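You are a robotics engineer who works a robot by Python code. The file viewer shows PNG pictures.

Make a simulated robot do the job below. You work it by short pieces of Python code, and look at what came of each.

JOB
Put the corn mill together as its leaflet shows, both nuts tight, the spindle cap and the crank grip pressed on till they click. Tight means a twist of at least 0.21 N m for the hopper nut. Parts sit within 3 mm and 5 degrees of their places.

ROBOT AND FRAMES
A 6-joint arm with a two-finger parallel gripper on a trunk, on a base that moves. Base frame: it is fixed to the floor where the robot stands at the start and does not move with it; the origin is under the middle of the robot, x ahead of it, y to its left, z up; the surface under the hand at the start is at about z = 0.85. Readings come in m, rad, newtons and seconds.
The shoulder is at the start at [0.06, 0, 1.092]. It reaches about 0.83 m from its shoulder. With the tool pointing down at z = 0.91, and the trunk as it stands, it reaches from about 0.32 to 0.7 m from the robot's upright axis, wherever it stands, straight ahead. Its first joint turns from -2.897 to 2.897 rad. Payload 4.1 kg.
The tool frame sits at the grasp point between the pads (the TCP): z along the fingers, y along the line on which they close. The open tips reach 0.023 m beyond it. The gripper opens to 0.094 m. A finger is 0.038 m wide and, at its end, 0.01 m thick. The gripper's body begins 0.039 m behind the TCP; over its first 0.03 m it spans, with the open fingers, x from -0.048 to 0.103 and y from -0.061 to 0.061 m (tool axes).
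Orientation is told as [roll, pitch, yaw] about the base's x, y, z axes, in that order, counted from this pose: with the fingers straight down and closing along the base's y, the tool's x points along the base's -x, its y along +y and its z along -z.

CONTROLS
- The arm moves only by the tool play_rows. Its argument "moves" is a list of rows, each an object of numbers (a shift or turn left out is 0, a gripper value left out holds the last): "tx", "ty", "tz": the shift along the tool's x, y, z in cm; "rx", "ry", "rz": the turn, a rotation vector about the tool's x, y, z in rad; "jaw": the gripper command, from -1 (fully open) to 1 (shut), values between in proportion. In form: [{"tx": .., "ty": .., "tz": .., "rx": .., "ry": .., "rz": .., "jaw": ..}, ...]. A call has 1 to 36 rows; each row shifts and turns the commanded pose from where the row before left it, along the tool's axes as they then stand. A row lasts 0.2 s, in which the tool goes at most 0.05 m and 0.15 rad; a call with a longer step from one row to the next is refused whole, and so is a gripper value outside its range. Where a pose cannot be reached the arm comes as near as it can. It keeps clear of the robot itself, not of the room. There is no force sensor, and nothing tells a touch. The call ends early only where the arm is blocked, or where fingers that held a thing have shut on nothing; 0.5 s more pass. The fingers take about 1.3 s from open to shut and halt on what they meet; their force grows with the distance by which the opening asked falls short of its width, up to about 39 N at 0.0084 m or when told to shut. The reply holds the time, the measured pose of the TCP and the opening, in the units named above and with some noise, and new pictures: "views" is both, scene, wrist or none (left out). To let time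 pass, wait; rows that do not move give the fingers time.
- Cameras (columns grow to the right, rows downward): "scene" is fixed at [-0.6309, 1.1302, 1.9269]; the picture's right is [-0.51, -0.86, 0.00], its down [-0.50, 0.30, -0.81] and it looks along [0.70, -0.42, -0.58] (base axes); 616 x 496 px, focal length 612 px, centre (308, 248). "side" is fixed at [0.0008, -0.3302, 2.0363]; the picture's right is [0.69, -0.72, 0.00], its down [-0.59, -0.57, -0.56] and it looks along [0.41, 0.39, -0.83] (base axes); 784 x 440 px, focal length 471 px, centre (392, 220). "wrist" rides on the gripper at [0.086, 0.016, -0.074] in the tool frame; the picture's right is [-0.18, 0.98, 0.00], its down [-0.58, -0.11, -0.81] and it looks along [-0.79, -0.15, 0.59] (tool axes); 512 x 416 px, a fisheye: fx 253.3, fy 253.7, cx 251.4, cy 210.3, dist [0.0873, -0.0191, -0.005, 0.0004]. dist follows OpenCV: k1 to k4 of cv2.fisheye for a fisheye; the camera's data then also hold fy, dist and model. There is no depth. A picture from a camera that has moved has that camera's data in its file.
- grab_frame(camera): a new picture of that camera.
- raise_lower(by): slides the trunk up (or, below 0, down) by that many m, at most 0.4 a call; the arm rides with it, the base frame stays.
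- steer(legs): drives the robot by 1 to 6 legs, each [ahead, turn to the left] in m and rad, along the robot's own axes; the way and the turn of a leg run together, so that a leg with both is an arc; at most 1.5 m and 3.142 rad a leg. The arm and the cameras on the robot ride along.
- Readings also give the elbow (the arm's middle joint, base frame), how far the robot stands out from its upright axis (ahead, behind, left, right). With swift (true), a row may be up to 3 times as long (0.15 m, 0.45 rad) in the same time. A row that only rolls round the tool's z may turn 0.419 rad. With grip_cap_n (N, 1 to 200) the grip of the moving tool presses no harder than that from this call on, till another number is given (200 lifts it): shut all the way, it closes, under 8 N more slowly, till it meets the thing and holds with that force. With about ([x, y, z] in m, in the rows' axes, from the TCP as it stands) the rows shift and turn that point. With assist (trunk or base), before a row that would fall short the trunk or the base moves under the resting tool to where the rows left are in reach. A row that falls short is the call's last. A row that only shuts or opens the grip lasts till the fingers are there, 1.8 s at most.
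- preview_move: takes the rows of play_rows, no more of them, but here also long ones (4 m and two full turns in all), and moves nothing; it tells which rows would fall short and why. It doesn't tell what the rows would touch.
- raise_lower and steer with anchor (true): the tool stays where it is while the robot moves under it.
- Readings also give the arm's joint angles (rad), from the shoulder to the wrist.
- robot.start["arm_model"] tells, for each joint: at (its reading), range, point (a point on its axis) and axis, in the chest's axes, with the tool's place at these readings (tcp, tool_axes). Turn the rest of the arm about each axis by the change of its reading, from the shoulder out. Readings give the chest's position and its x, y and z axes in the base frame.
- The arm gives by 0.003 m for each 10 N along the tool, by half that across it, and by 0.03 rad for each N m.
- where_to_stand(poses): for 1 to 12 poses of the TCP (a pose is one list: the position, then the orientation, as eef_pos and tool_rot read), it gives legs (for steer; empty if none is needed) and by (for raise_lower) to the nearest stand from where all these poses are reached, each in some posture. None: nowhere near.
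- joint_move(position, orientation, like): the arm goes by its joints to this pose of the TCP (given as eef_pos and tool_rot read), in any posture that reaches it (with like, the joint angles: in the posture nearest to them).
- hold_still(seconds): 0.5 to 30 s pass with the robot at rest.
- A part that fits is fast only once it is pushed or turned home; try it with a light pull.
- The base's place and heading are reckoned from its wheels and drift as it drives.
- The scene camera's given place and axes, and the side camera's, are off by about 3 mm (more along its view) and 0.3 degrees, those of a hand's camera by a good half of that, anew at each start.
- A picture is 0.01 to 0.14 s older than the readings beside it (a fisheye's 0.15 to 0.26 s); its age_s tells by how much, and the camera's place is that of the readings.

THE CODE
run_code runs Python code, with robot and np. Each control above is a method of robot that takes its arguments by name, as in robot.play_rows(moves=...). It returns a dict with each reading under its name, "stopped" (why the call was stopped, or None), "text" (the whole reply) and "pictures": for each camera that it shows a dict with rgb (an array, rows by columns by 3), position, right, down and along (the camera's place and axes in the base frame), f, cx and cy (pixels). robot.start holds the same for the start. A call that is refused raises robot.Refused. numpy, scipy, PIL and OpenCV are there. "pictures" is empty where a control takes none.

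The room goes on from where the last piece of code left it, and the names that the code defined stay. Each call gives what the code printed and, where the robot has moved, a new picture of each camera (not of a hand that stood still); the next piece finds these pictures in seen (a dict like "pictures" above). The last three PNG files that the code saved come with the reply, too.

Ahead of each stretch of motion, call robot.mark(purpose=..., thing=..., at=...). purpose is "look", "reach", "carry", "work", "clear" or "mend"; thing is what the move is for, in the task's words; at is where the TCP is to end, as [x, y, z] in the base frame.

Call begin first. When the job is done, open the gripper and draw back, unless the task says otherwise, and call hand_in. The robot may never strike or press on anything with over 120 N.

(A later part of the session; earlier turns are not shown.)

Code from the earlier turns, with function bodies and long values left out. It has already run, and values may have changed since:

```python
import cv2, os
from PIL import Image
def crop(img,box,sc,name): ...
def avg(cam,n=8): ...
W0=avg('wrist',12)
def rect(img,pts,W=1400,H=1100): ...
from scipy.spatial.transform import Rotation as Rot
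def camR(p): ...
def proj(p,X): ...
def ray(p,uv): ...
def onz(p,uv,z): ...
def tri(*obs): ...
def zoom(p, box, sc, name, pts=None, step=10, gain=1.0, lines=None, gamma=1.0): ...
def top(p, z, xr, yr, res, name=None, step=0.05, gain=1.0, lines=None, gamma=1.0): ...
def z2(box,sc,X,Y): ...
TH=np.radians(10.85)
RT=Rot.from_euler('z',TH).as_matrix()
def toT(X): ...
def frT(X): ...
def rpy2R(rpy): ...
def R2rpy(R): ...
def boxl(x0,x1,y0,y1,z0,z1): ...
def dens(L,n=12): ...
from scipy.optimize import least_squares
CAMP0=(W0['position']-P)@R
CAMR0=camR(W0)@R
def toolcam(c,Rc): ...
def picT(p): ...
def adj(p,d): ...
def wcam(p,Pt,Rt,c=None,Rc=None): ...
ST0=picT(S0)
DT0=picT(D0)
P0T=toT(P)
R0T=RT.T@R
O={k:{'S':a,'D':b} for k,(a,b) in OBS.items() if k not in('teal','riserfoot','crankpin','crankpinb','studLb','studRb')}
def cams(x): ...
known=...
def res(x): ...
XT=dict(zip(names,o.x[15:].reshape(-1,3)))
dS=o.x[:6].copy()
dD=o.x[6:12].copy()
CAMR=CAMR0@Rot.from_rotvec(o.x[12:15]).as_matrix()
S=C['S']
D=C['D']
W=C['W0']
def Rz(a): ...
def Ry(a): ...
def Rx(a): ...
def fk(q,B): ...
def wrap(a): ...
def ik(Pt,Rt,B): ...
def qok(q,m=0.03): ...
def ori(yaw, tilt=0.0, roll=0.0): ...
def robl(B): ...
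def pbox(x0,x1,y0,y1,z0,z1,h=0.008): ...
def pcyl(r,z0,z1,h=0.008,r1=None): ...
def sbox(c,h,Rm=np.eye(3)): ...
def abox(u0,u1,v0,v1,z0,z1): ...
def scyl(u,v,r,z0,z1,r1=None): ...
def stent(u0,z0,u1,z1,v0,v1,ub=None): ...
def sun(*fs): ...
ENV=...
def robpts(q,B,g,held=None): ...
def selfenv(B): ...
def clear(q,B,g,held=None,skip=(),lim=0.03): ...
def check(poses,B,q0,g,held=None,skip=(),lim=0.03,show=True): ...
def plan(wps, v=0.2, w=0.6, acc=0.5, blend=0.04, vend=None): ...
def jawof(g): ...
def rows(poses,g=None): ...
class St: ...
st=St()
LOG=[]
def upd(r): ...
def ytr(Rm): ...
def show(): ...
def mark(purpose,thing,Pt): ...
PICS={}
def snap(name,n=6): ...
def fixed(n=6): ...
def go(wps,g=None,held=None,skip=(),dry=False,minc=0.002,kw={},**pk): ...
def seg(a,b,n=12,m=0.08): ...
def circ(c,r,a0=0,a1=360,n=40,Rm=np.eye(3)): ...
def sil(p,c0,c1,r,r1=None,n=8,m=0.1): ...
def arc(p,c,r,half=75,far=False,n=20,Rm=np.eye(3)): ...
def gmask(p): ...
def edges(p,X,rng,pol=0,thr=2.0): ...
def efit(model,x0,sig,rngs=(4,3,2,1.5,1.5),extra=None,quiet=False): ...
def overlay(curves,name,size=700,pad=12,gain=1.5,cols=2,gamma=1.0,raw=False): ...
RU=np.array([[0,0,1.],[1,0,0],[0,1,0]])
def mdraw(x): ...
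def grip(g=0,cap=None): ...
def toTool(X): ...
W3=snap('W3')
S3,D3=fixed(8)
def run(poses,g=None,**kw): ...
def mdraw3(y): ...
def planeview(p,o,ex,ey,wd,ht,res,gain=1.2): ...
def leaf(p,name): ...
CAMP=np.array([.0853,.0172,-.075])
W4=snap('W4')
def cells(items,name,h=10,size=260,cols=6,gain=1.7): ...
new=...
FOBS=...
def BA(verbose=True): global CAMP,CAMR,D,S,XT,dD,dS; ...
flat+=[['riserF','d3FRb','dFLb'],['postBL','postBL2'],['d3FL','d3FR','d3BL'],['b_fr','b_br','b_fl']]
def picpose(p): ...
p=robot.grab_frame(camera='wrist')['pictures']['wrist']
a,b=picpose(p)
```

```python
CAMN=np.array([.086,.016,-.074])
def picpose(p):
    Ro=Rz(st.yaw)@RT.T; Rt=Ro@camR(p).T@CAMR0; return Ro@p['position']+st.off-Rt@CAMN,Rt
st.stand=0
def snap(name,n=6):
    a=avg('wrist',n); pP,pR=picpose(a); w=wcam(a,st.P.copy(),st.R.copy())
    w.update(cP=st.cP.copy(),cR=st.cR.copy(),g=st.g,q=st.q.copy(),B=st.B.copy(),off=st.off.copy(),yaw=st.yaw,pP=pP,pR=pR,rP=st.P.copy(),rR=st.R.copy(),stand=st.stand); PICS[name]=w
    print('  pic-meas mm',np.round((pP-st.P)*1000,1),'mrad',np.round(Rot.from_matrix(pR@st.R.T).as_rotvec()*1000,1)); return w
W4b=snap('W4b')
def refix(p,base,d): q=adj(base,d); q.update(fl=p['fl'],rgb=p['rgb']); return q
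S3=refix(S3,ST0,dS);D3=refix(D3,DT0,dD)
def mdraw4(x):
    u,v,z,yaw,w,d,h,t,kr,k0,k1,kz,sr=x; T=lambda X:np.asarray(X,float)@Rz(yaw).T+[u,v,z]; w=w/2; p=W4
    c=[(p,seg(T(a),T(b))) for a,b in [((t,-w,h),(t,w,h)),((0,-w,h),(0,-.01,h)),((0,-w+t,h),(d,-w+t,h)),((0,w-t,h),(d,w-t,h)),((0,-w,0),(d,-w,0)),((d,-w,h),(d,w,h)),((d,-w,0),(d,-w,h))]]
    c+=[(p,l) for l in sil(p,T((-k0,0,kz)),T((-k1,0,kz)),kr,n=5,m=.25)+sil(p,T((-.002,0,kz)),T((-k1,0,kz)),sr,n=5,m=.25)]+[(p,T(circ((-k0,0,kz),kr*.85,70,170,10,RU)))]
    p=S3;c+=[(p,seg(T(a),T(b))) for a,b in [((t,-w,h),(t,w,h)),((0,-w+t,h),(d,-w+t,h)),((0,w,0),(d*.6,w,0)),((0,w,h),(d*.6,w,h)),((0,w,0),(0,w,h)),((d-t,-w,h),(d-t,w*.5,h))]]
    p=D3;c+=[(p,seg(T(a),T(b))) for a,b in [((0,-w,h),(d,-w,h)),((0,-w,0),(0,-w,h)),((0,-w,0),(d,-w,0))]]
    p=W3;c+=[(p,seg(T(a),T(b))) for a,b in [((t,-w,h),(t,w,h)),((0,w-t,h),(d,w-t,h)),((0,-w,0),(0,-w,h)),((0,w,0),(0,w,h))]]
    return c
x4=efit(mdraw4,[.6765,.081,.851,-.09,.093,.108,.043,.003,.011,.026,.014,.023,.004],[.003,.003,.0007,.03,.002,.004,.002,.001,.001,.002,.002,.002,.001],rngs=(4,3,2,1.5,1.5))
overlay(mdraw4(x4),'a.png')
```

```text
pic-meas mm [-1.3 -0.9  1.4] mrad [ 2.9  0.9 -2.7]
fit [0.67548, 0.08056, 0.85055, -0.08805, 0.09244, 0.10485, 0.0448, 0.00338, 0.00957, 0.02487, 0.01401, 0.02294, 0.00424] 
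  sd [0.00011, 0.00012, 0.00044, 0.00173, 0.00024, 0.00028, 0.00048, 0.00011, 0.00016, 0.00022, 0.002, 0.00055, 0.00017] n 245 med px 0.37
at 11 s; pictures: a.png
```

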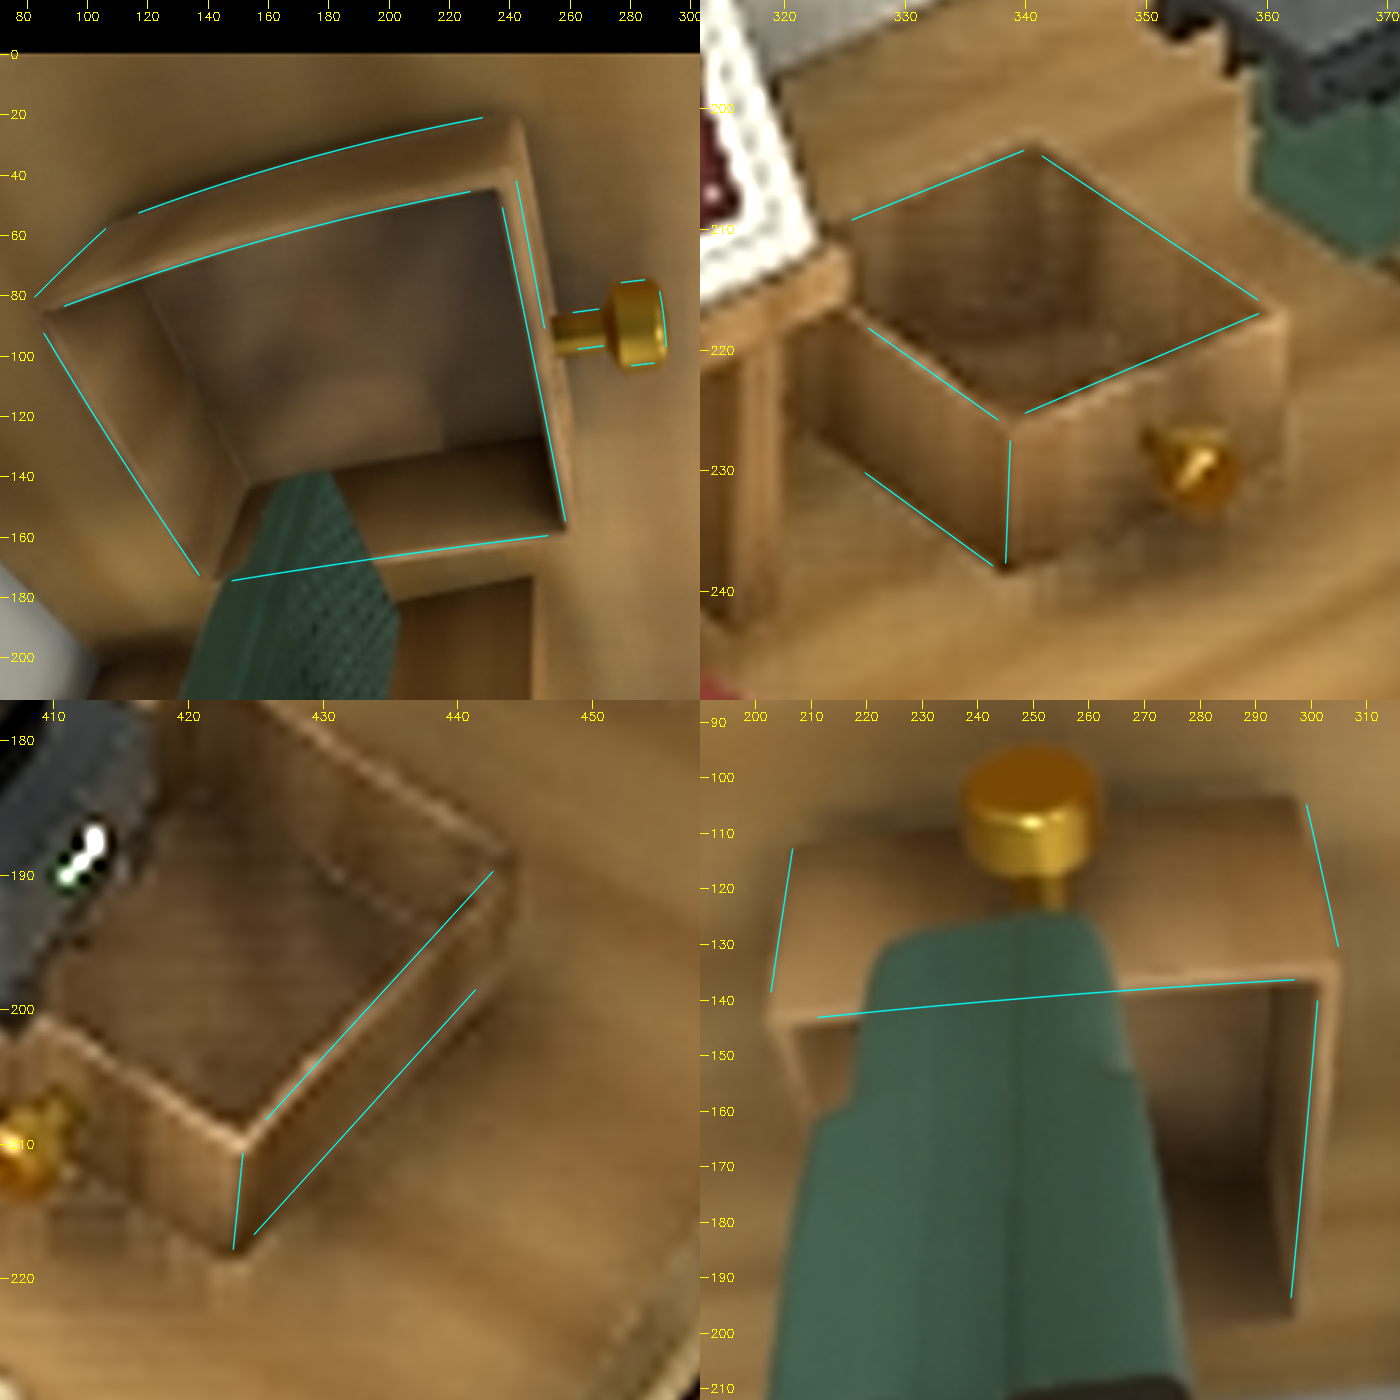

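```python
def sync(): st.cP,st.cR=st.P.copy(),st.R.copy()
sync(); del ENV['drawer']
go([([.6815,.080,.925],ori(85,0)),([.6815,.080,.904],ori(85,0),.04)],g=([0,.5,1],[.06,.016,.016]),v=.1)
grip(0)
W5=snap('W5')
DR_P=np.array([0,.0017,st.P[2]-.8505]); DR_R=ori(90,0).T
HELD=np.vstack([pbox(0,.105,-.0463,.0463,0,.0445,.004),pbox(-.025,-.014,-.01,.01,.012,.034,.004)])@DR_R.T+DR_P
mark('carry','drawer',[.497,.387,.909])
go([([.672,.078,.95],ori(86,0))],held=HELD,skip=('table',),v=.1)
W6=snap('W6')
Image.fromarray(np.hstack([zoom(p,(60,0,360,260),2.6,None,gain=1.6,step=20) for p in(W5,W6)])).save('a.png')
```

```text
n 7 qend [-0.34  1.2   0.    0.76 -0.    1.19 -1.34] max dq 0.03 min|q6| 1.19 min q4 0.76
[]
t 12.8 stopped None P [0.681  0.0796 0.9043] ytr [84.72 -0.11  0.  ] g 0.0159 q [-0.335  1.189  0.     0.766 -0.002  1.189 -1.333] B [-0.0005  0.0004 -0.1904  1.0932]
  meas-cmd mm [-0.5 -0.4  0.3] mrad [-2.   0.2 -4.9]
t 13.6 stopped None P [0.681  0.08   0.9041] ytr [84.83 -0.06  0.  ] g 0.003 q [-0.335  1.19   0.     0.764 -0.002  1.189 -1.333] B [-0.0005  0.0004 -0.1904  1.0932]
  meas-cmd mm [-0.5  0.   0.1] mrad [-1.   0.1 -2.9]
  pic-meas mm [-1.1 -0.8  0.4] mrad [-1.8  0.6 -3.3]
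n 5 qend [-0.33  1.07  0.    0.85 -0.    1.22 -1.36] max dq 0.04 min|q6| 1.19 min q4 0.76
[]
t 14.8 stopped None P [0.6724 0.0755 0.9519] ytr [85.69  0.06  0.06] g 0.003 q [-0.33   1.068  0.     0.853  0.002  1.218 -1.354] B [-0.0005  0.0005 -0.1904  1.0932]
  meas-cmd mm [ 0.4 -2.5  1.9] mrad [ 1.1  0.9 -5.4]
  pic-meas mm [-1.5 -0.6  0.4] mrad [ 2.9 -0.  -2.9]
at 15 s; pictures: scene, wrist, side, a.png
```

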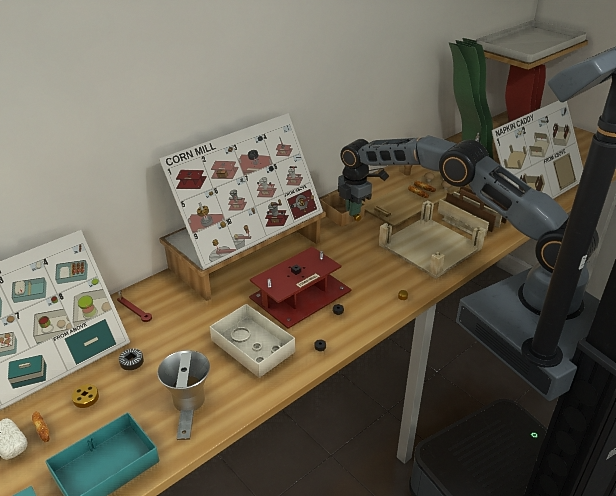

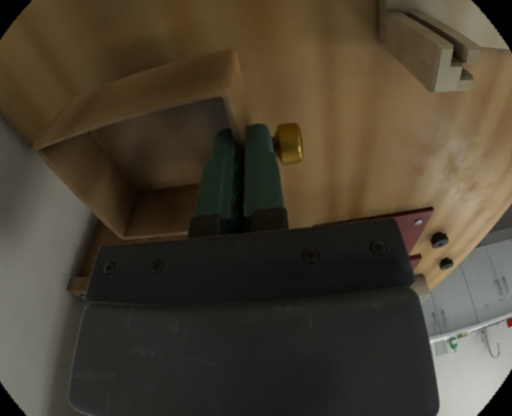

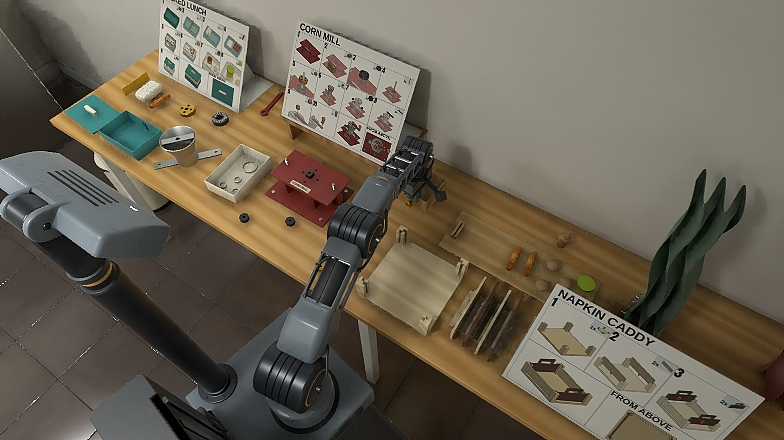

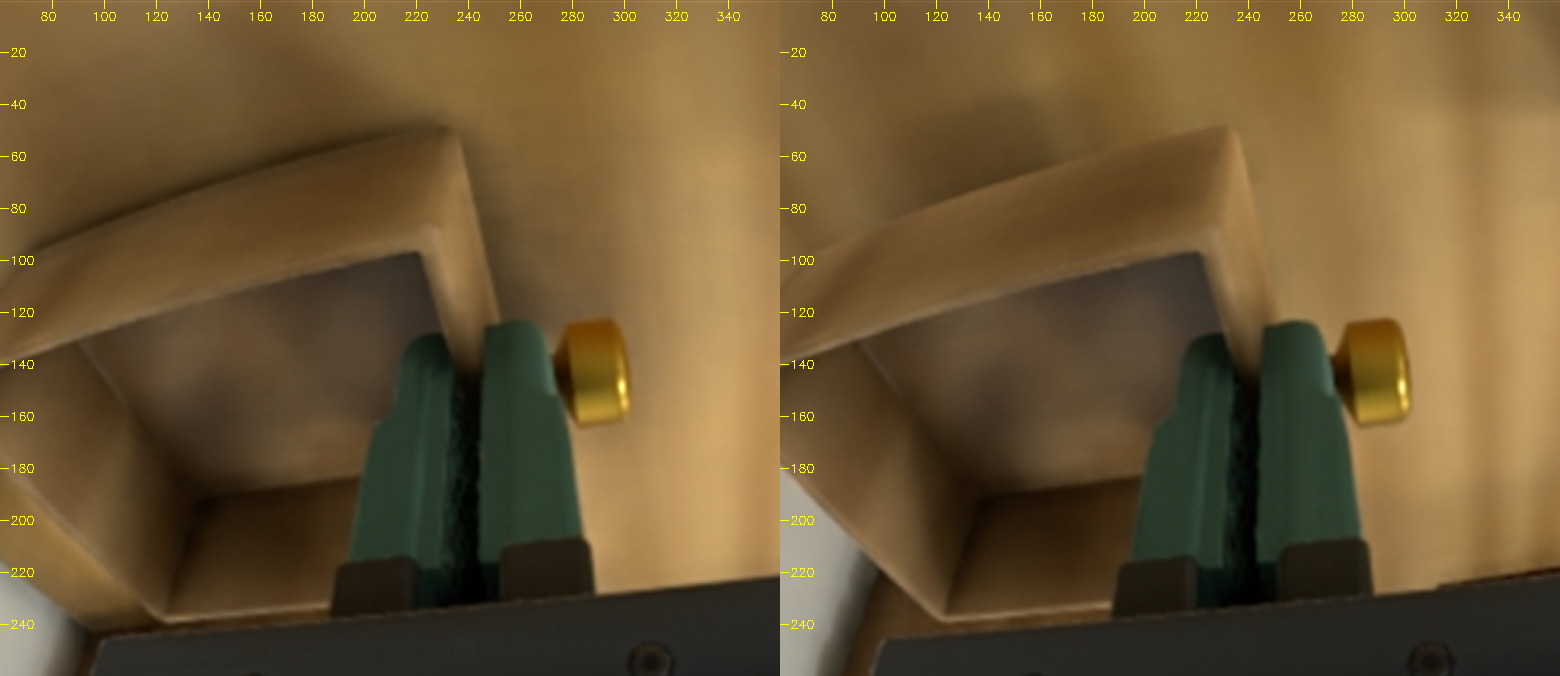

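```python
CAMN=np.array([.0862,.0158,-.074])
def upd(r):
    Ro=Rz(st.yaw)@RT.T
    st.r=r; st.rP=Ro@np.array(r['eef_pos'])+st.off; st.rR=Ro@rpy2R(r['tool_rot']); st.q=np.array(r['joint angles']); st.g=r['grip_width']
    st.P,st.R=picpose(robot.grab_frame(camera='wrist')['pictures']['wrist'])
    c=Ro@np.array(r['chest position'])+st.off; st.B=np.array([c[0],c[1],r['robot x, y, heading'][2]+.001-TH+st.yaw,c[2]]); LOG.append({**{k:v for k,v in r.items() if k!='pictures'},'P':st.P,'R':st.R,'rP':st.rP,'rR':st.rR})
def rv(A,B): return np.round(Rot.from_matrix(A@B.T).as_rotvec()*1000,1)
def show():
    print('t',st.r['time_s'],'stopped',st.r['stopped'],'P',st.P,'ytr',ytr(st.R),'g',st.g,'q',st.q,'B',st.B)
    print('  pic-cmd mm',np.round((st.P-st.cP)*1000,1),'mrad',rv(st.R,st.cR),' pic-read mm',np.round((st.P-st.rP)*1000,1),rv(st.R,st.rR))
def snap(name,n=6):
    a=avg('wrist',n); st.P,st.R=picpose(a); w=wcam(a,st.P.copy(),st.R.copy())
    w.update(cP=st.cP.copy(),cR=st.cR.copy(),g=st.g,q=st.q.copy(),B=st.B.copy(),off=st.off.copy(),yaw=st.yaw,rP=st.rP.copy(),rR=st.rR.copy(),stand=st.stand); PICS[name]=w
    return w
for k,src in(('W4',W4b),('W5',W5),('W6',W6)):
    p=PICS[k]; p['rP'],p['rR']=src['rP'],src['rR']; p['R']=src['pR']; p['P']=src['pP']-src['pR']@[.0002,-.0002,0]
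PICS['W0']['P'],PICS['W0']['R']=picpose(W0); P0T=PICS['W0']['P']
for k in('W1','W2','W3'): PICS[k]['P']=PICS[k]['P']+[-.002,-.0006,.0004]
go([([.64,.075,1.0],ori(88,0)),([.52,.12,1.025],ori(90,0)),([.385,.33,1.01],ori(90,0)),([.385,.375,.96],ori(90,0))],held=HELD,blend=.06)
W7=snap('W7'); S7,D7=fixed(8)
zoom(W7,(0,0,512,416),2.5,'a.png',gain=1.5,step=20)
```

```text
n 16 qend [-1.06  0.66  0.    1.59  0.    0.9  -0.7 ] max dq 0.18 min|q6| 0.9 min q4 0.85
[(('held', 'riser'), (0.0243, 4)), (('held', 'mill'), (0.0297, 14))]
t 18.3 stopped None P [0.384  0.3752 0.9627] ytr [89.76  0.02  0.21] g 0.003 q [-1.058  0.654  0.     1.576  0.003  0.911 -0.702] B [-0.0005  0.0005 -0.1894  1.0932]
  pic-cmd mm [-1.   0.2  2.7] mrad [ 0.4  3.6 -4.1]  pic-read mm [-1.7 -1.6 -0.2] [-1.6  2.6 -2. ]
at 18 s; pictures: scene, wrist, side, a.png
```

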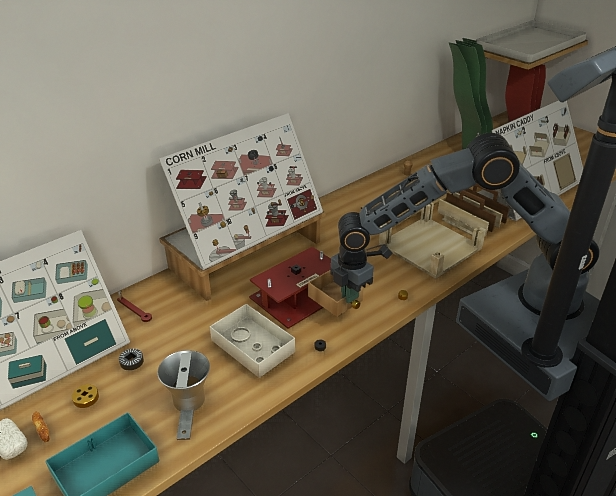

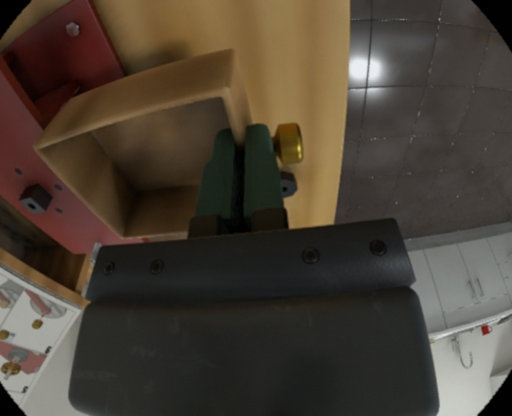

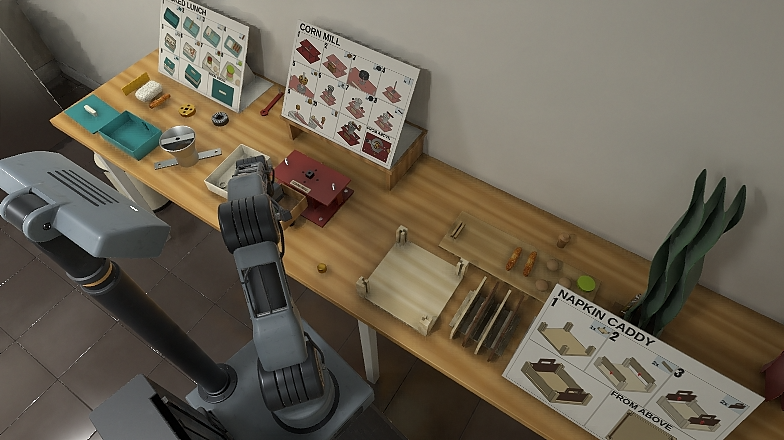

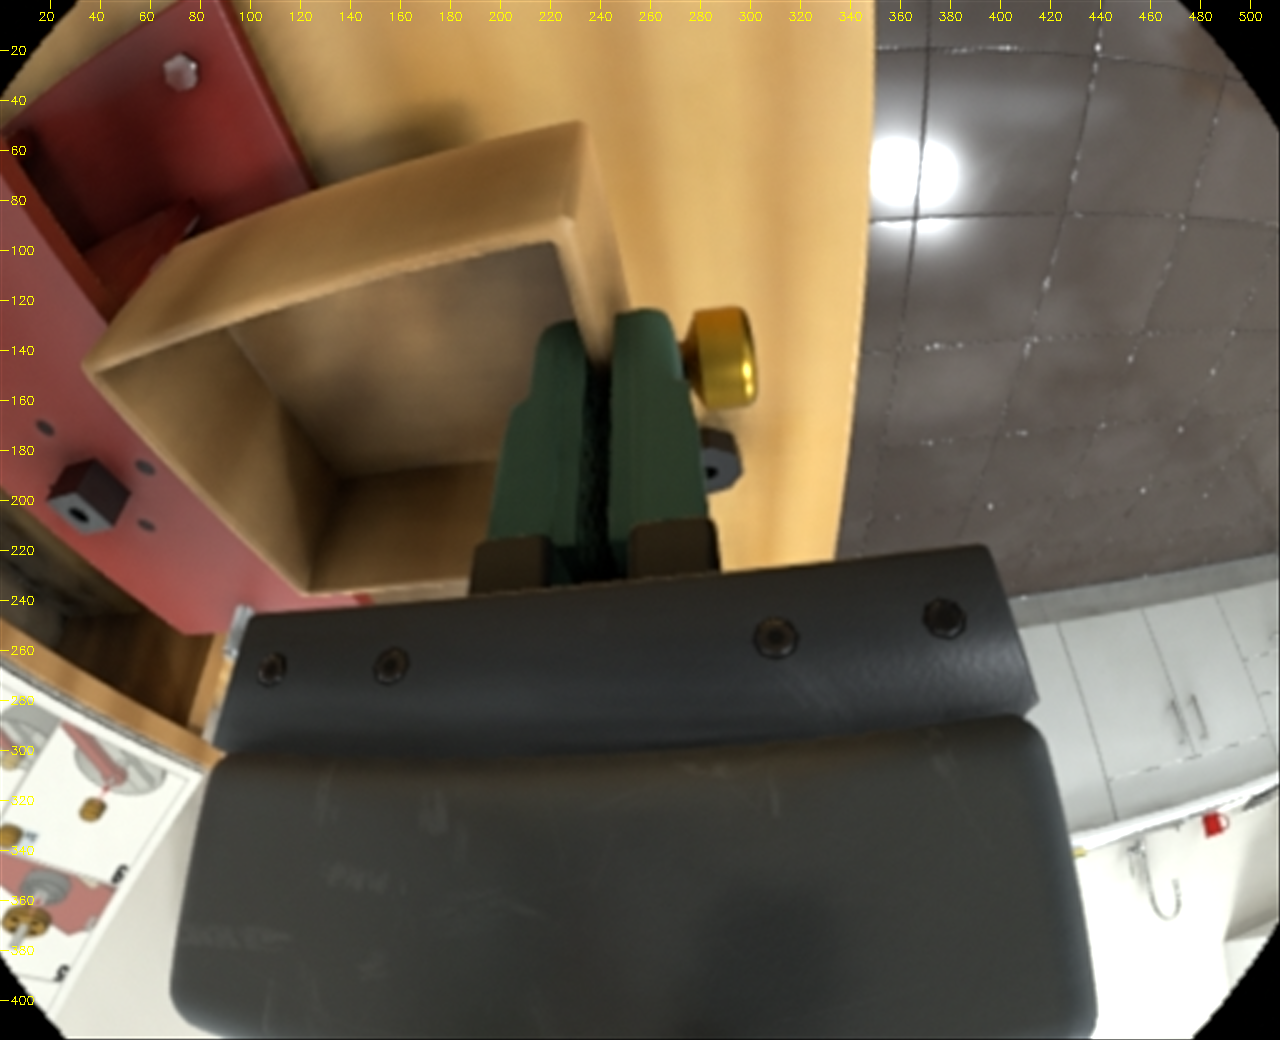

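```python
def blob(p,uv,r=4,dark=True):
    u,v=uv; g=p['fl'].sum(2) if dark!='gb' else p['fl'][...,0]
    for it in range(4):
        xs,ys=np.meshgrid(np.arange(int(u)-2*r,int(u)+2*r+2),np.arange(int(v)-2*r,int(v)+2*r+2)); ok=(xs>=0)&(ys>=0)&(xs<g.shape[1])&(ys<g.shape[0]); xs=xs[ok];ys=ys[ok]; d=np.hypot(xs-u,ys-v); a=g[ys,xs]
        bg=np.median(a[(d>r)&(d<r+1.5)]); w=(bg-a if dark else a-bg)*(d<=r); w=np.clip(w-.35*w.max(),0,None); u=(w*xs).sum()/w.sum(); v=(w*ys).sum()/w.sum()
    return (round(u,2),round(v,2))
n7={'sFR':(72.3,29),'hF':blob(W7,(58,186.5),5,'gb'),'hR':blob(W7,(18,171),5,'gb'),'hL':blob(W7,(58.5,210),5,'gb'),'boss':blob(W7,(31,205.5),5),'top_bl':(73.5,253.5)}
n6={'sFR':blob(W6,(418,222),4,False),'b_fr':(433,209.3),'postBL':(432,92),'postBL2':(439.5,49)}
for k,uv in n7.items(): O[k]['W7']=uv
cells([(k,W7,uv) for k,uv in n7.items()]+[(k,W6,uv) for k,uv in n6.items()],'a.png')
for k in('d3FR','d3BL'): O[k].pop('W3')
flat=[g for g in flat if 'd3FR' not in g]
BA()
```

```text
cost 75.37074600333699 [-0.0043  0.0009  0.0034 -0.0006 -0.0029  0.0023 -0.0013 -0.0015 -0.001   0.0011 -0.0008  0.0022] 
mount [ 0.0028  0.0058 -0.0009  0.0867  0.0171 -0.0741  0.0206  0.0226] sd [0.0011 0.0015 0.0012 0.0004 0.0003 0.0007 0.0005 0.0005]
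stands [[ 0.0031  0.0005 -0.0013]]
W0 [ 0.0001  0.0001  0.0001  0.0003 -0.0005  0.0008]
W1 [-0.0001 -0.0001  0.0001  0.0003  0.0003 -0.0004]
W2 [-0.      0.0001 -0.      0.      0.      0.0001]
W3 [ 0.      0.     -0.0011 -0.0009 -0.0002 -0.    ]
W4 [ 0.0001  0.      0.0001  0.0001  0.     -0.0004]
W7 [ 0.     -0.      0.     -0.0001 -0.0001  0.    ]
top_bl [0.6357 0.4981 0.9163] {'S': [-0.0, -0.4], 'D': [-0.0, -0.2], 'W7': [0.2, -0.2]}
top_br [0.6347 0.2758 0.9164] {'S': [-0.0, 0.0], 'D': [-0.1, -0.2], 'W0': [0.0, 0.5], 'W3': [-0.1, -0.2]}
boss [0.5757 0.3878 0.9317] {'S': [0.0, 0.1], 'D': [0.1, 0.1], 'W7': [-0.0, 0.1]}
hL [0.5757 0.4149 0.9165] {'S': [-0.0, 0.1], 'D': [0.3, 0.2], 'W7': [0.0, 0.1]}
hR [0.575  0.36   0.9164] {'S': [-0.0, 0.1], 'D': [-0.1, 0.1], 'W7': [-0.1, 0.0]}
hF [0.548  0.3876 0.9164] {'S': [0.1, 0.2], 'D': [0.1, 0.1], 'W7': [-0.1, 0.1]}
sFR [0.4946 0.2934 0.858 ] {'S': [-0.2, 0.7], 'D': [0.1, 0.1], 'W4': [-0.0, 0.2], 'W7': [-0.0, -0.1]}
b_fr [0.4761 0.2742 0.8549] {'S': [-0.4, -0.1], 'D': [-0.1, -0.6], 'W4': [0.2, -0.3]}
nut1 [0.4358 0.3626 0.867 ] {'S': [0.3, -0.0], 'D': [-0.1, -0.0], 'W4': [-0.1, 0.0]}
nut2 [0.3699 0.487  0.867 ] {'S': [0.4, 0.1], 'D': [-0.0, 0.1], 'W4': [-0.3, 0.2]}
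sBR [0.6235 0.2926 0.859 ] {'D': [0.2, -0.1], 'W0': [-0.1, -0.3], 'W3': [0.0, 0.0]}
b_br [0.6398 0.2741 0.8549] {'D': [-0.2, -0.1], 'W0': [0.3, 0.1], 'W3': [-0.2, -0.1]}
postBL [0.5746 0.0578 0.9187] {'S': [0.2, -0.2], 'W0': [-0.1, 0.0], 'W3': [-0.5, -0.1], 'W4': [-0.3, 0.5]}
postBR [ 0.5735 -0.1617  0.9188] {'S': [0.2, 0.5], 'W0': [0.0, 0.2]}
boardFL [ 0.6104 -0.05    0.8549] {'S': [-0.4, 0.6], 'W0': [-0.1, -0.4], 'W1': [-0.6, -0.0], 'W3': [0.8, 0.2]}
panelB [ 0.5649 -0.2185  0.9052] {'S': [0.0, -0.2], 'D': [0.4, 0.0], 'W0': [0.2, -0.2]}
panelF [ 0.3816 -0.2161  0.9059] {'S': [-0.1, -0.0], 'W0': [-0.0, -0.0]}
grip [ 0.8117 -0.348   0.8909] {'S': [-0.3, 0.3], 'D': [0.2, -0.1], 'W0': [0.4, 0.2], 'W1': [-0.1, -0.8], 'W3': [-0.4, 0.3]}
glid [ 0.7188 -0.4553  0.8668] {'S': [0.2, 0.0], 'D': [0.1, -0.0], 'W0': [0.2, -0.0]}
dFL [0.7093 0.1176 0.8936] {'S': [0.2, 0.1], 'D': [0.0, -0.7], 'W0': [-0.1, -0.1]}
dFR [0.7071 0.0252 0.894 ] {'S': [0.0, 0.1], 'W0': [0.0, 0.1]}
knob [0.6885 0.0715 0.8748] {'S': [-0.0, -0.0], 'W0': [-0.0, -0.0]}
dFLb [0.7081 0.1176 0.8514] {'S': [0.1, -0.2], 'W0': [0.1, -0.0]}
napBL [ 0.3695 -0.3704  0.8524] {'S': [0.7, 0.1], 'D': [0.1, -0.4], 'W0': [0.0, -0.1]}
napTR [ 0.5044 -0.7941  1.1133] {'D': [-0.1, 0.2], 'W0': [0.1, 0.4]}
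cornBR [0.6956 0.176  0.9646] {'S': [-0.1, -1.1], 'D': [-0.7, 0.3], 'W0': [0.6, 0.4], 'W1': [-0.1, -0.2], 'W3': [-0.0, 0.1]}
postBL2 [0.5746 0.034  0.919 ] {'W0': [-0.1, 0.2], 'W3': [1.3, 0.0], 'W4': [0.2, -0.2]}
riserF [0.7049 0.1789 0.8507] {'W0': [-0.9, -0.1], 'W1': [0.1, 0.1], 'W2': [0.1, -0.1], 'W3': [-0.4, 0.4], 'W4': [0.1, 0.1]}
d3FL [0.6804 0.1268 0.8929] {'W3': [0.0, 0.0], 'W4': [0.0, -0.0]}
d3FRb [0.6692 0.0345 0.8532] {'W3': [0.2, -0.3], 'W4': [-0.1, -0.1]}
picBR [0.704  0.1944 0.9758] {'W1': [-0.0, 0.2], 'W3': [0.0, -0.4]}
picS [0.7082 0.2021 0.9821] {'W1': [-0.0, 0.1], 'W3': [0.0, -0.1]}
at 18 s; pictures: a.png
```

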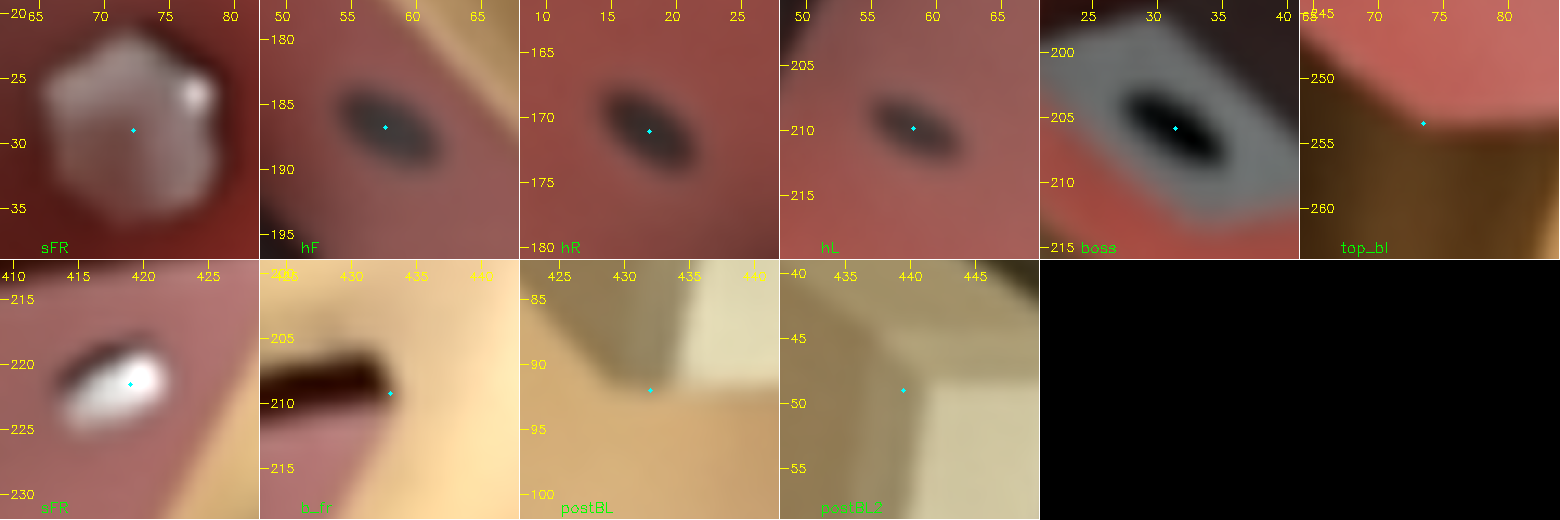

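```python
ZT=.8508
for k in ('W5','W6'): PICS[k].update(wcam(PICS[k],PICS[k]['P'],PICS[k]['R']))
def mmill(x):
    u,v,yaw,zt,a,b,t,zb,fb,wi,wt,wf,bs,bh=x; T=lambda X:np.asarray(X,float)@Rz(yaw).T+[u,v,0]; c=[]
    def A(p,L): c.extend([(p,seg(T(e[0]),T(e[1]))) for e in L])
    A(S,[((b,-a,zt),(b,a,zt)),((b,-a,zt),(.02,-a,zt)),((-b,-a,zt),(-b,a,zt)),((-b,-.04,zt-t),(-b,.04,zt-t)),((-b,.06,zt-t),(-b,a,zt-t)),((-b,a,zt-t),(-.02,a,zt-t)),((-wf,-wi,zb),(-wf,-wi,zt-.012)),((-wf,wi+wt,zb),(-wf,wi+wt,zt-.012)),((-wf,-wi,zb),(-.02,-wi,zb)),((-wf,wi+wt,zb),(-.02,wi+wt,zb)),((-fb,-a-.002,ZT),(-fb,a+.002,ZT))])
    A(D,[((b,-a,zt),(b,a,zt)),((b,a,zt),(-b,a,zt)),((b,-a,zt-t),(.03,-a,zt-t)),((-wf,-wi-wt,zb),(-wf,-wi-wt,zt-.012)),((-wf,wi,zb),(-wf,wi,zt-.012)),((-wf,-wi-wt,zb),(-.035,-wi-wt,zb)),((-wf,wi,zb),(-.035,wi,zb)),((-fb,-a-.002,ZT),(-fb,a+.002,ZT))])
    A(W7,[((-b,-.09,zt),(-b,-.06,zt)),((-b,-.09,zt-t),(-b,-.068,zt-t)),((b,.02,zt),(b,a,zt)),((-wf,-wi-wt,zb),(-.02,-wi-wt,zb)),((-fb,-a,zb),(-fb,-.06,zb)),((-bs,-bs,zt+bh),(-bs,bs,zt+bh)),((-bs,-bs,zt+bh),(bs,-bs,zt+bh)),((bs,-bs,zt+bh),(bs,bs,zt+bh)),((-bs,bs,zt+bh),(bs,bs,zt+bh)),((-bs,-bs,zt),(-bs,bs,zt)),((-bs,-bs,zt),(bs,-bs,zt))])
    A(W3,[((b,-a,zt),(0,-a,zt)),((b,-a,zt-t),(.04,-a,zt-t)),((b,-a,zt),(b,-a+.03,zt))])
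    A(W4,[((-fb,-a-.002,zb),(-.03,-a-.002,zb)),((-fb,-a-.002,ZT),(-.03,-a-.002,ZT)),((-fb,-a,zb),(-fb,-.03,zb)),((-b,-a,zt-t),(-b+.015,-a,zt-t)),((-b,-a,zt),(-b+.015,-a,zt))])
    return c
xm=efit(mmill,[.5755,.3876,0,.9164,.112,.060,.006,.855,.0995,.05,.005,.058,.0105,.0153],[.001,.001,.01,.0006,.002,.002,.002,.001,.002,.003,.002,.004,.001,.001],rngs=(3,2,1.5,1.5))
overlay(mmill(xm),'a.png',size=600,cols=3)
def mheld(x):
    dv,dz,roll,pit,yaw,w,d,h,t=x; T=lambda X:((np.asarray(X,float)-[0,0,.04])@(Rz(yaw)@Ry(pit)@Rx(roll)).T+[0,dv,dz+.04])@DR_R.T@p.get('R').T+p['R']@DR_P+p['P']; w=w/2; c=[]
    for p in(W5,W7): c+=[(p,seg(T(a),T(b))) for a,b in [((t,-w,h),(t,-.02,h)),((0,-w+t,h),(d,-w+t,h)),((.04,w-t,h),(d,w-t,h)),((0,-w,0),(d,-w,0)),((d,-w,h),(d,w,h)),((d,-w,0),(d,-w,h)),((0,-w,0),(0,0,0))]]
    return c
xh=efit(mheld,[0,0,0,0,0,.0925,.105,.0435,.0034],[.002,.0005,.005,.005,.005,.0005,.001,.001,.0005]); overlay(mheld(xh),'b.png')
```

```text
fit [0.57449, 0.3874, -0.00227, 0.91661, 0.11195, 0.06086, 0.0065, 0.85528, 0.09935, 0.05019, 0.00682, 0.0595, 0.00991, 0.0154] 
  sd [0.00019, 0.00011, 0.00124, 0.00014, 0.00017, 0.0001, 0.00013, 0.00016, 0.0002, 0.0004, 0.00046, 0.00045, 0.0001, 0.00012] n 447 med px 0.13
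fit [-0.001, 0.00029, 0.01228, 0.00317, 0.00122, 0.09292, 0.10349, 0.0447, 0.00325] 
  sd [0.00032, 0.00046, 0.00258, 0.00214, 0.00134, 0.00048, 0.00046, 0.00029, 0.00011] n 152 med px 0.14
at 18 s; pictures: a.png, b.png
```

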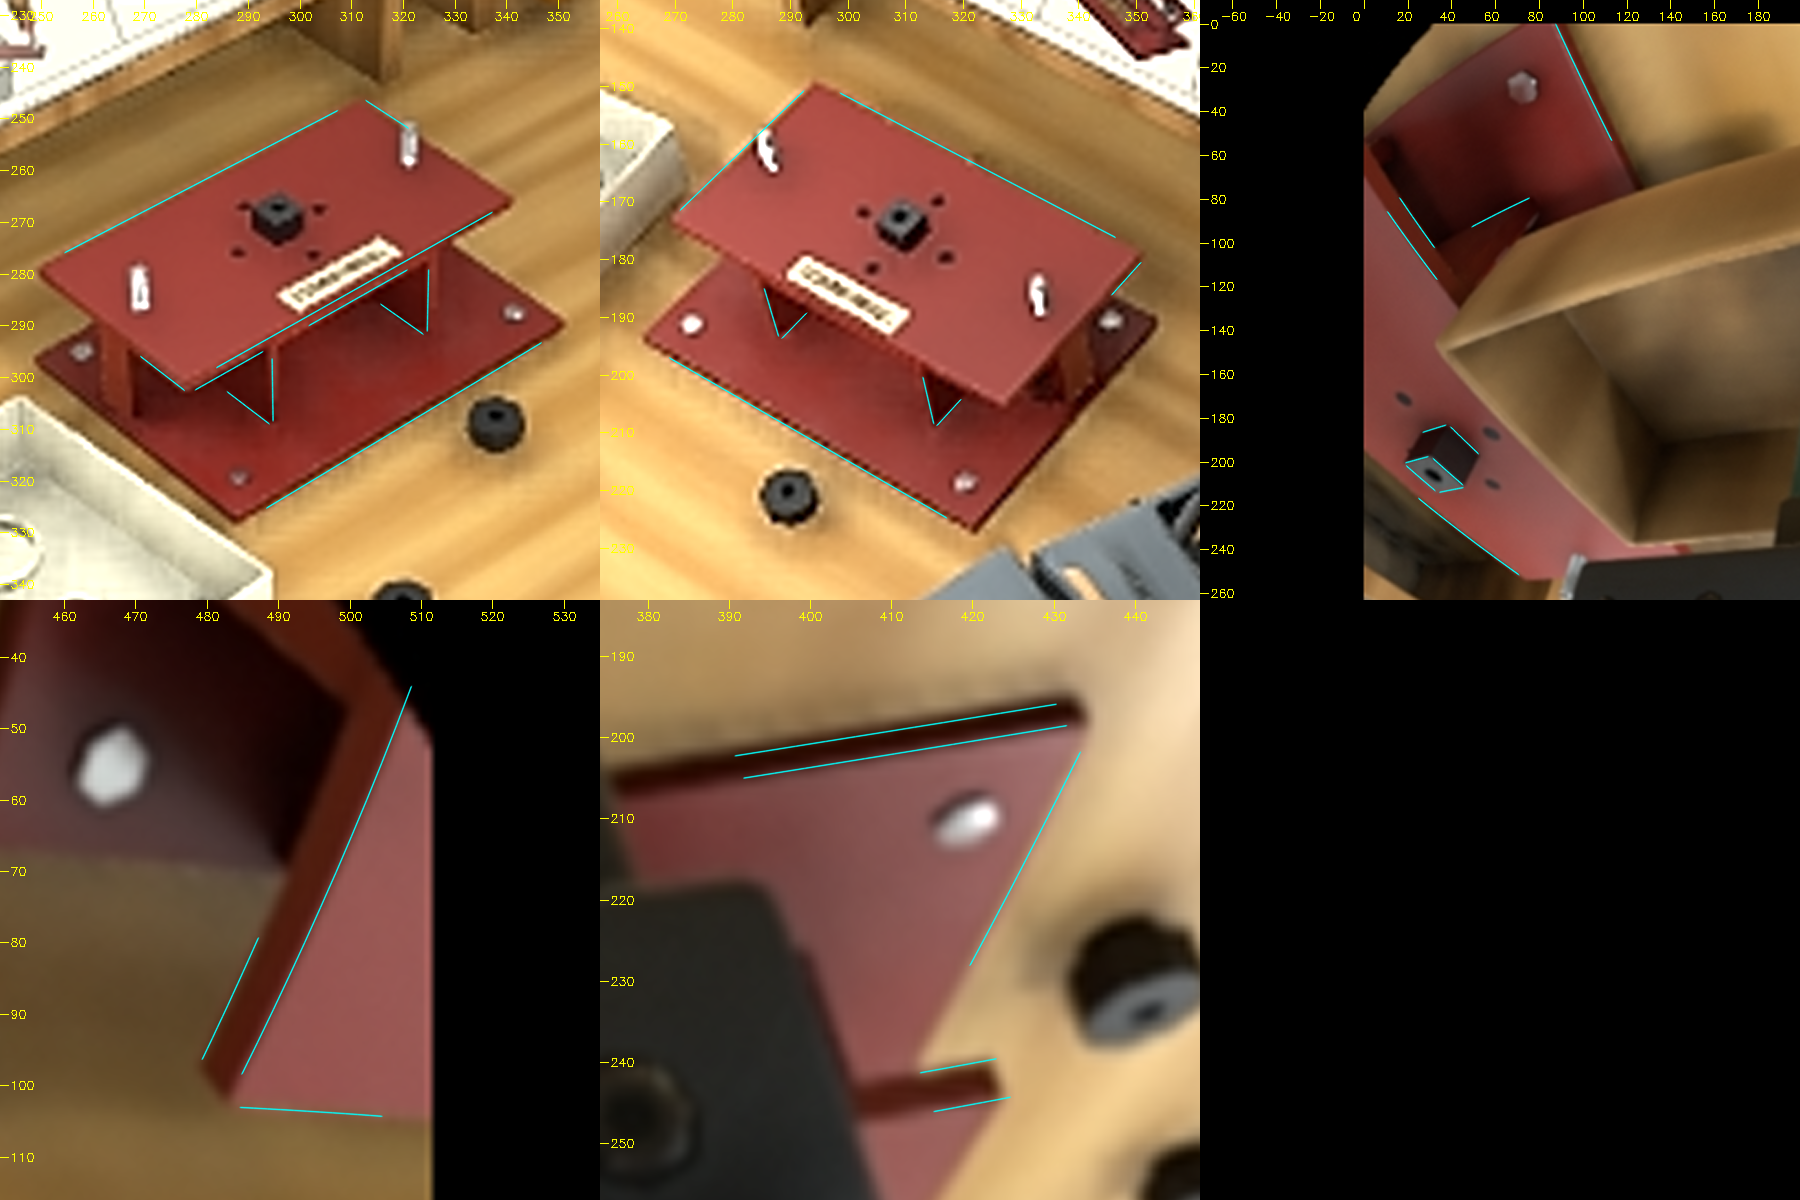

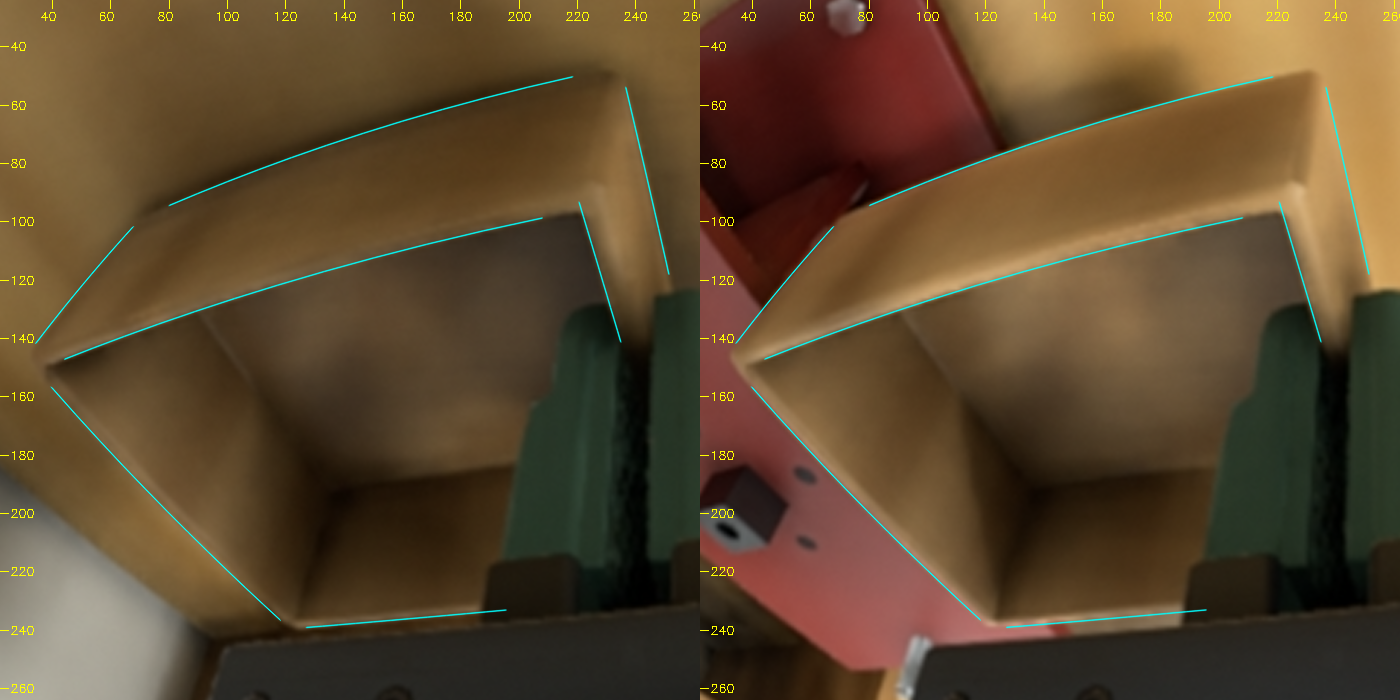

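```python
MU,MV,MZ=.575,.3875,.9165
ENV['mill']=sun(abox(.4755,.640,.274,.501,ZT,.855),abox(.514,.636,.2755,.4995,.910,MZ),abox(.515,.636,MV-.057,MV-.0495,ZT,.912),abox(.515,.636,MV+.0495,MV+.057,ZT,.912),abox(.563,.587,.278,.29,ZT,.912),abox(.563,.587,.485,.497,ZT,.912))
ENV['studs']=sun(scyl(MU,MV+.0917,.004,.9,.941),scyl(MU,MV-.0917,.004,.9,.941)); ENV['boss']=abox(MU-.01,MU+.01,MV-.01,MV+.01,.9,.932)
ENV['nut1']=scyl(.4358,.3626,.015,ZT,.867);ENV['nut2']=scyl(.3699,.487,.015,ZT,.867)
DR_R2=DR_R@Rz(.001)@Ry(.002)@Rx(.007); DR_P2=DR_P+DR_R@[0,-.0007,0]
HELD=np.vstack([pbox(0,.104,-.0464,.0464,0,.0446,.003),pbox(-.025,-.014,-.008,.008,.012,.034,.004)])@DR_R2.T+DR_P2
def dpose(u,z,ph,*sp):
    Rd=Ry(np.radians(ph)); Rt=Rd@DR_R2.T; return (np.array([u,MV,z])-Rt@DR_P2,Rt)+sp
sync()
go([dpose(.388,.8795,8),dpose(.402,.8775,8,.04)],held=HELD,v=.08,w=.3,blend=.01)
W8=snap('W8'); S8,D8=fixed(8)
def heldlines(p,L): return [proj(p,dens(l)@st.R.T+st.P) for l in L]
DL=[l@DR_R2.T+DR_P2 for l in boxl(0,.104,-.0464,.0464,0,.0446)]
ML=[dens(l) for l in boxl(.515,.55,MV-.05,MV+.05,.855,.91)]
zoom(W8,(0,0,330,330),3.5,'a.png',gain=1.6,step=20,lines=[proj(W8,l) for l in ML])
Image.fromarray(np.hstack([zoom(S8,(270,255,370,345),8,None,gain=1.6,lines=L) for L in(None,heldlines(S8,DL))])).save('b.png')
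```

```text
n 6 qend [-1.01  0.84  0.    1.36  0.11  1.04 -0.81] max dq 0.07 min|q6| 0.91 min q4 1.36
[(('held', 'nut1'), (0.0037, 5)), (('held', 'mill'), (0.004, 5)), (('held', 'table'), (0.013, 5))]
t 19.8 stopped None P [0.4135 0.3889 0.9306] ytr [89.88 -0.29  7.96] g 0.003 q [-1.002  0.843  0.     1.351  0.112  1.049 -0.817] B [-0.0005  0.0006 -0.1894  1.0932]
  pic-cmd mm [2.5 0.4 0.2] mrad [ 2.1  1.3 -2. ]  pic-read mm [-1.3 -0.3  1.2] [ 0.   1.9 -0.9]
at 20 s; pictures: scene, wrist, side, a.png, b.png
```

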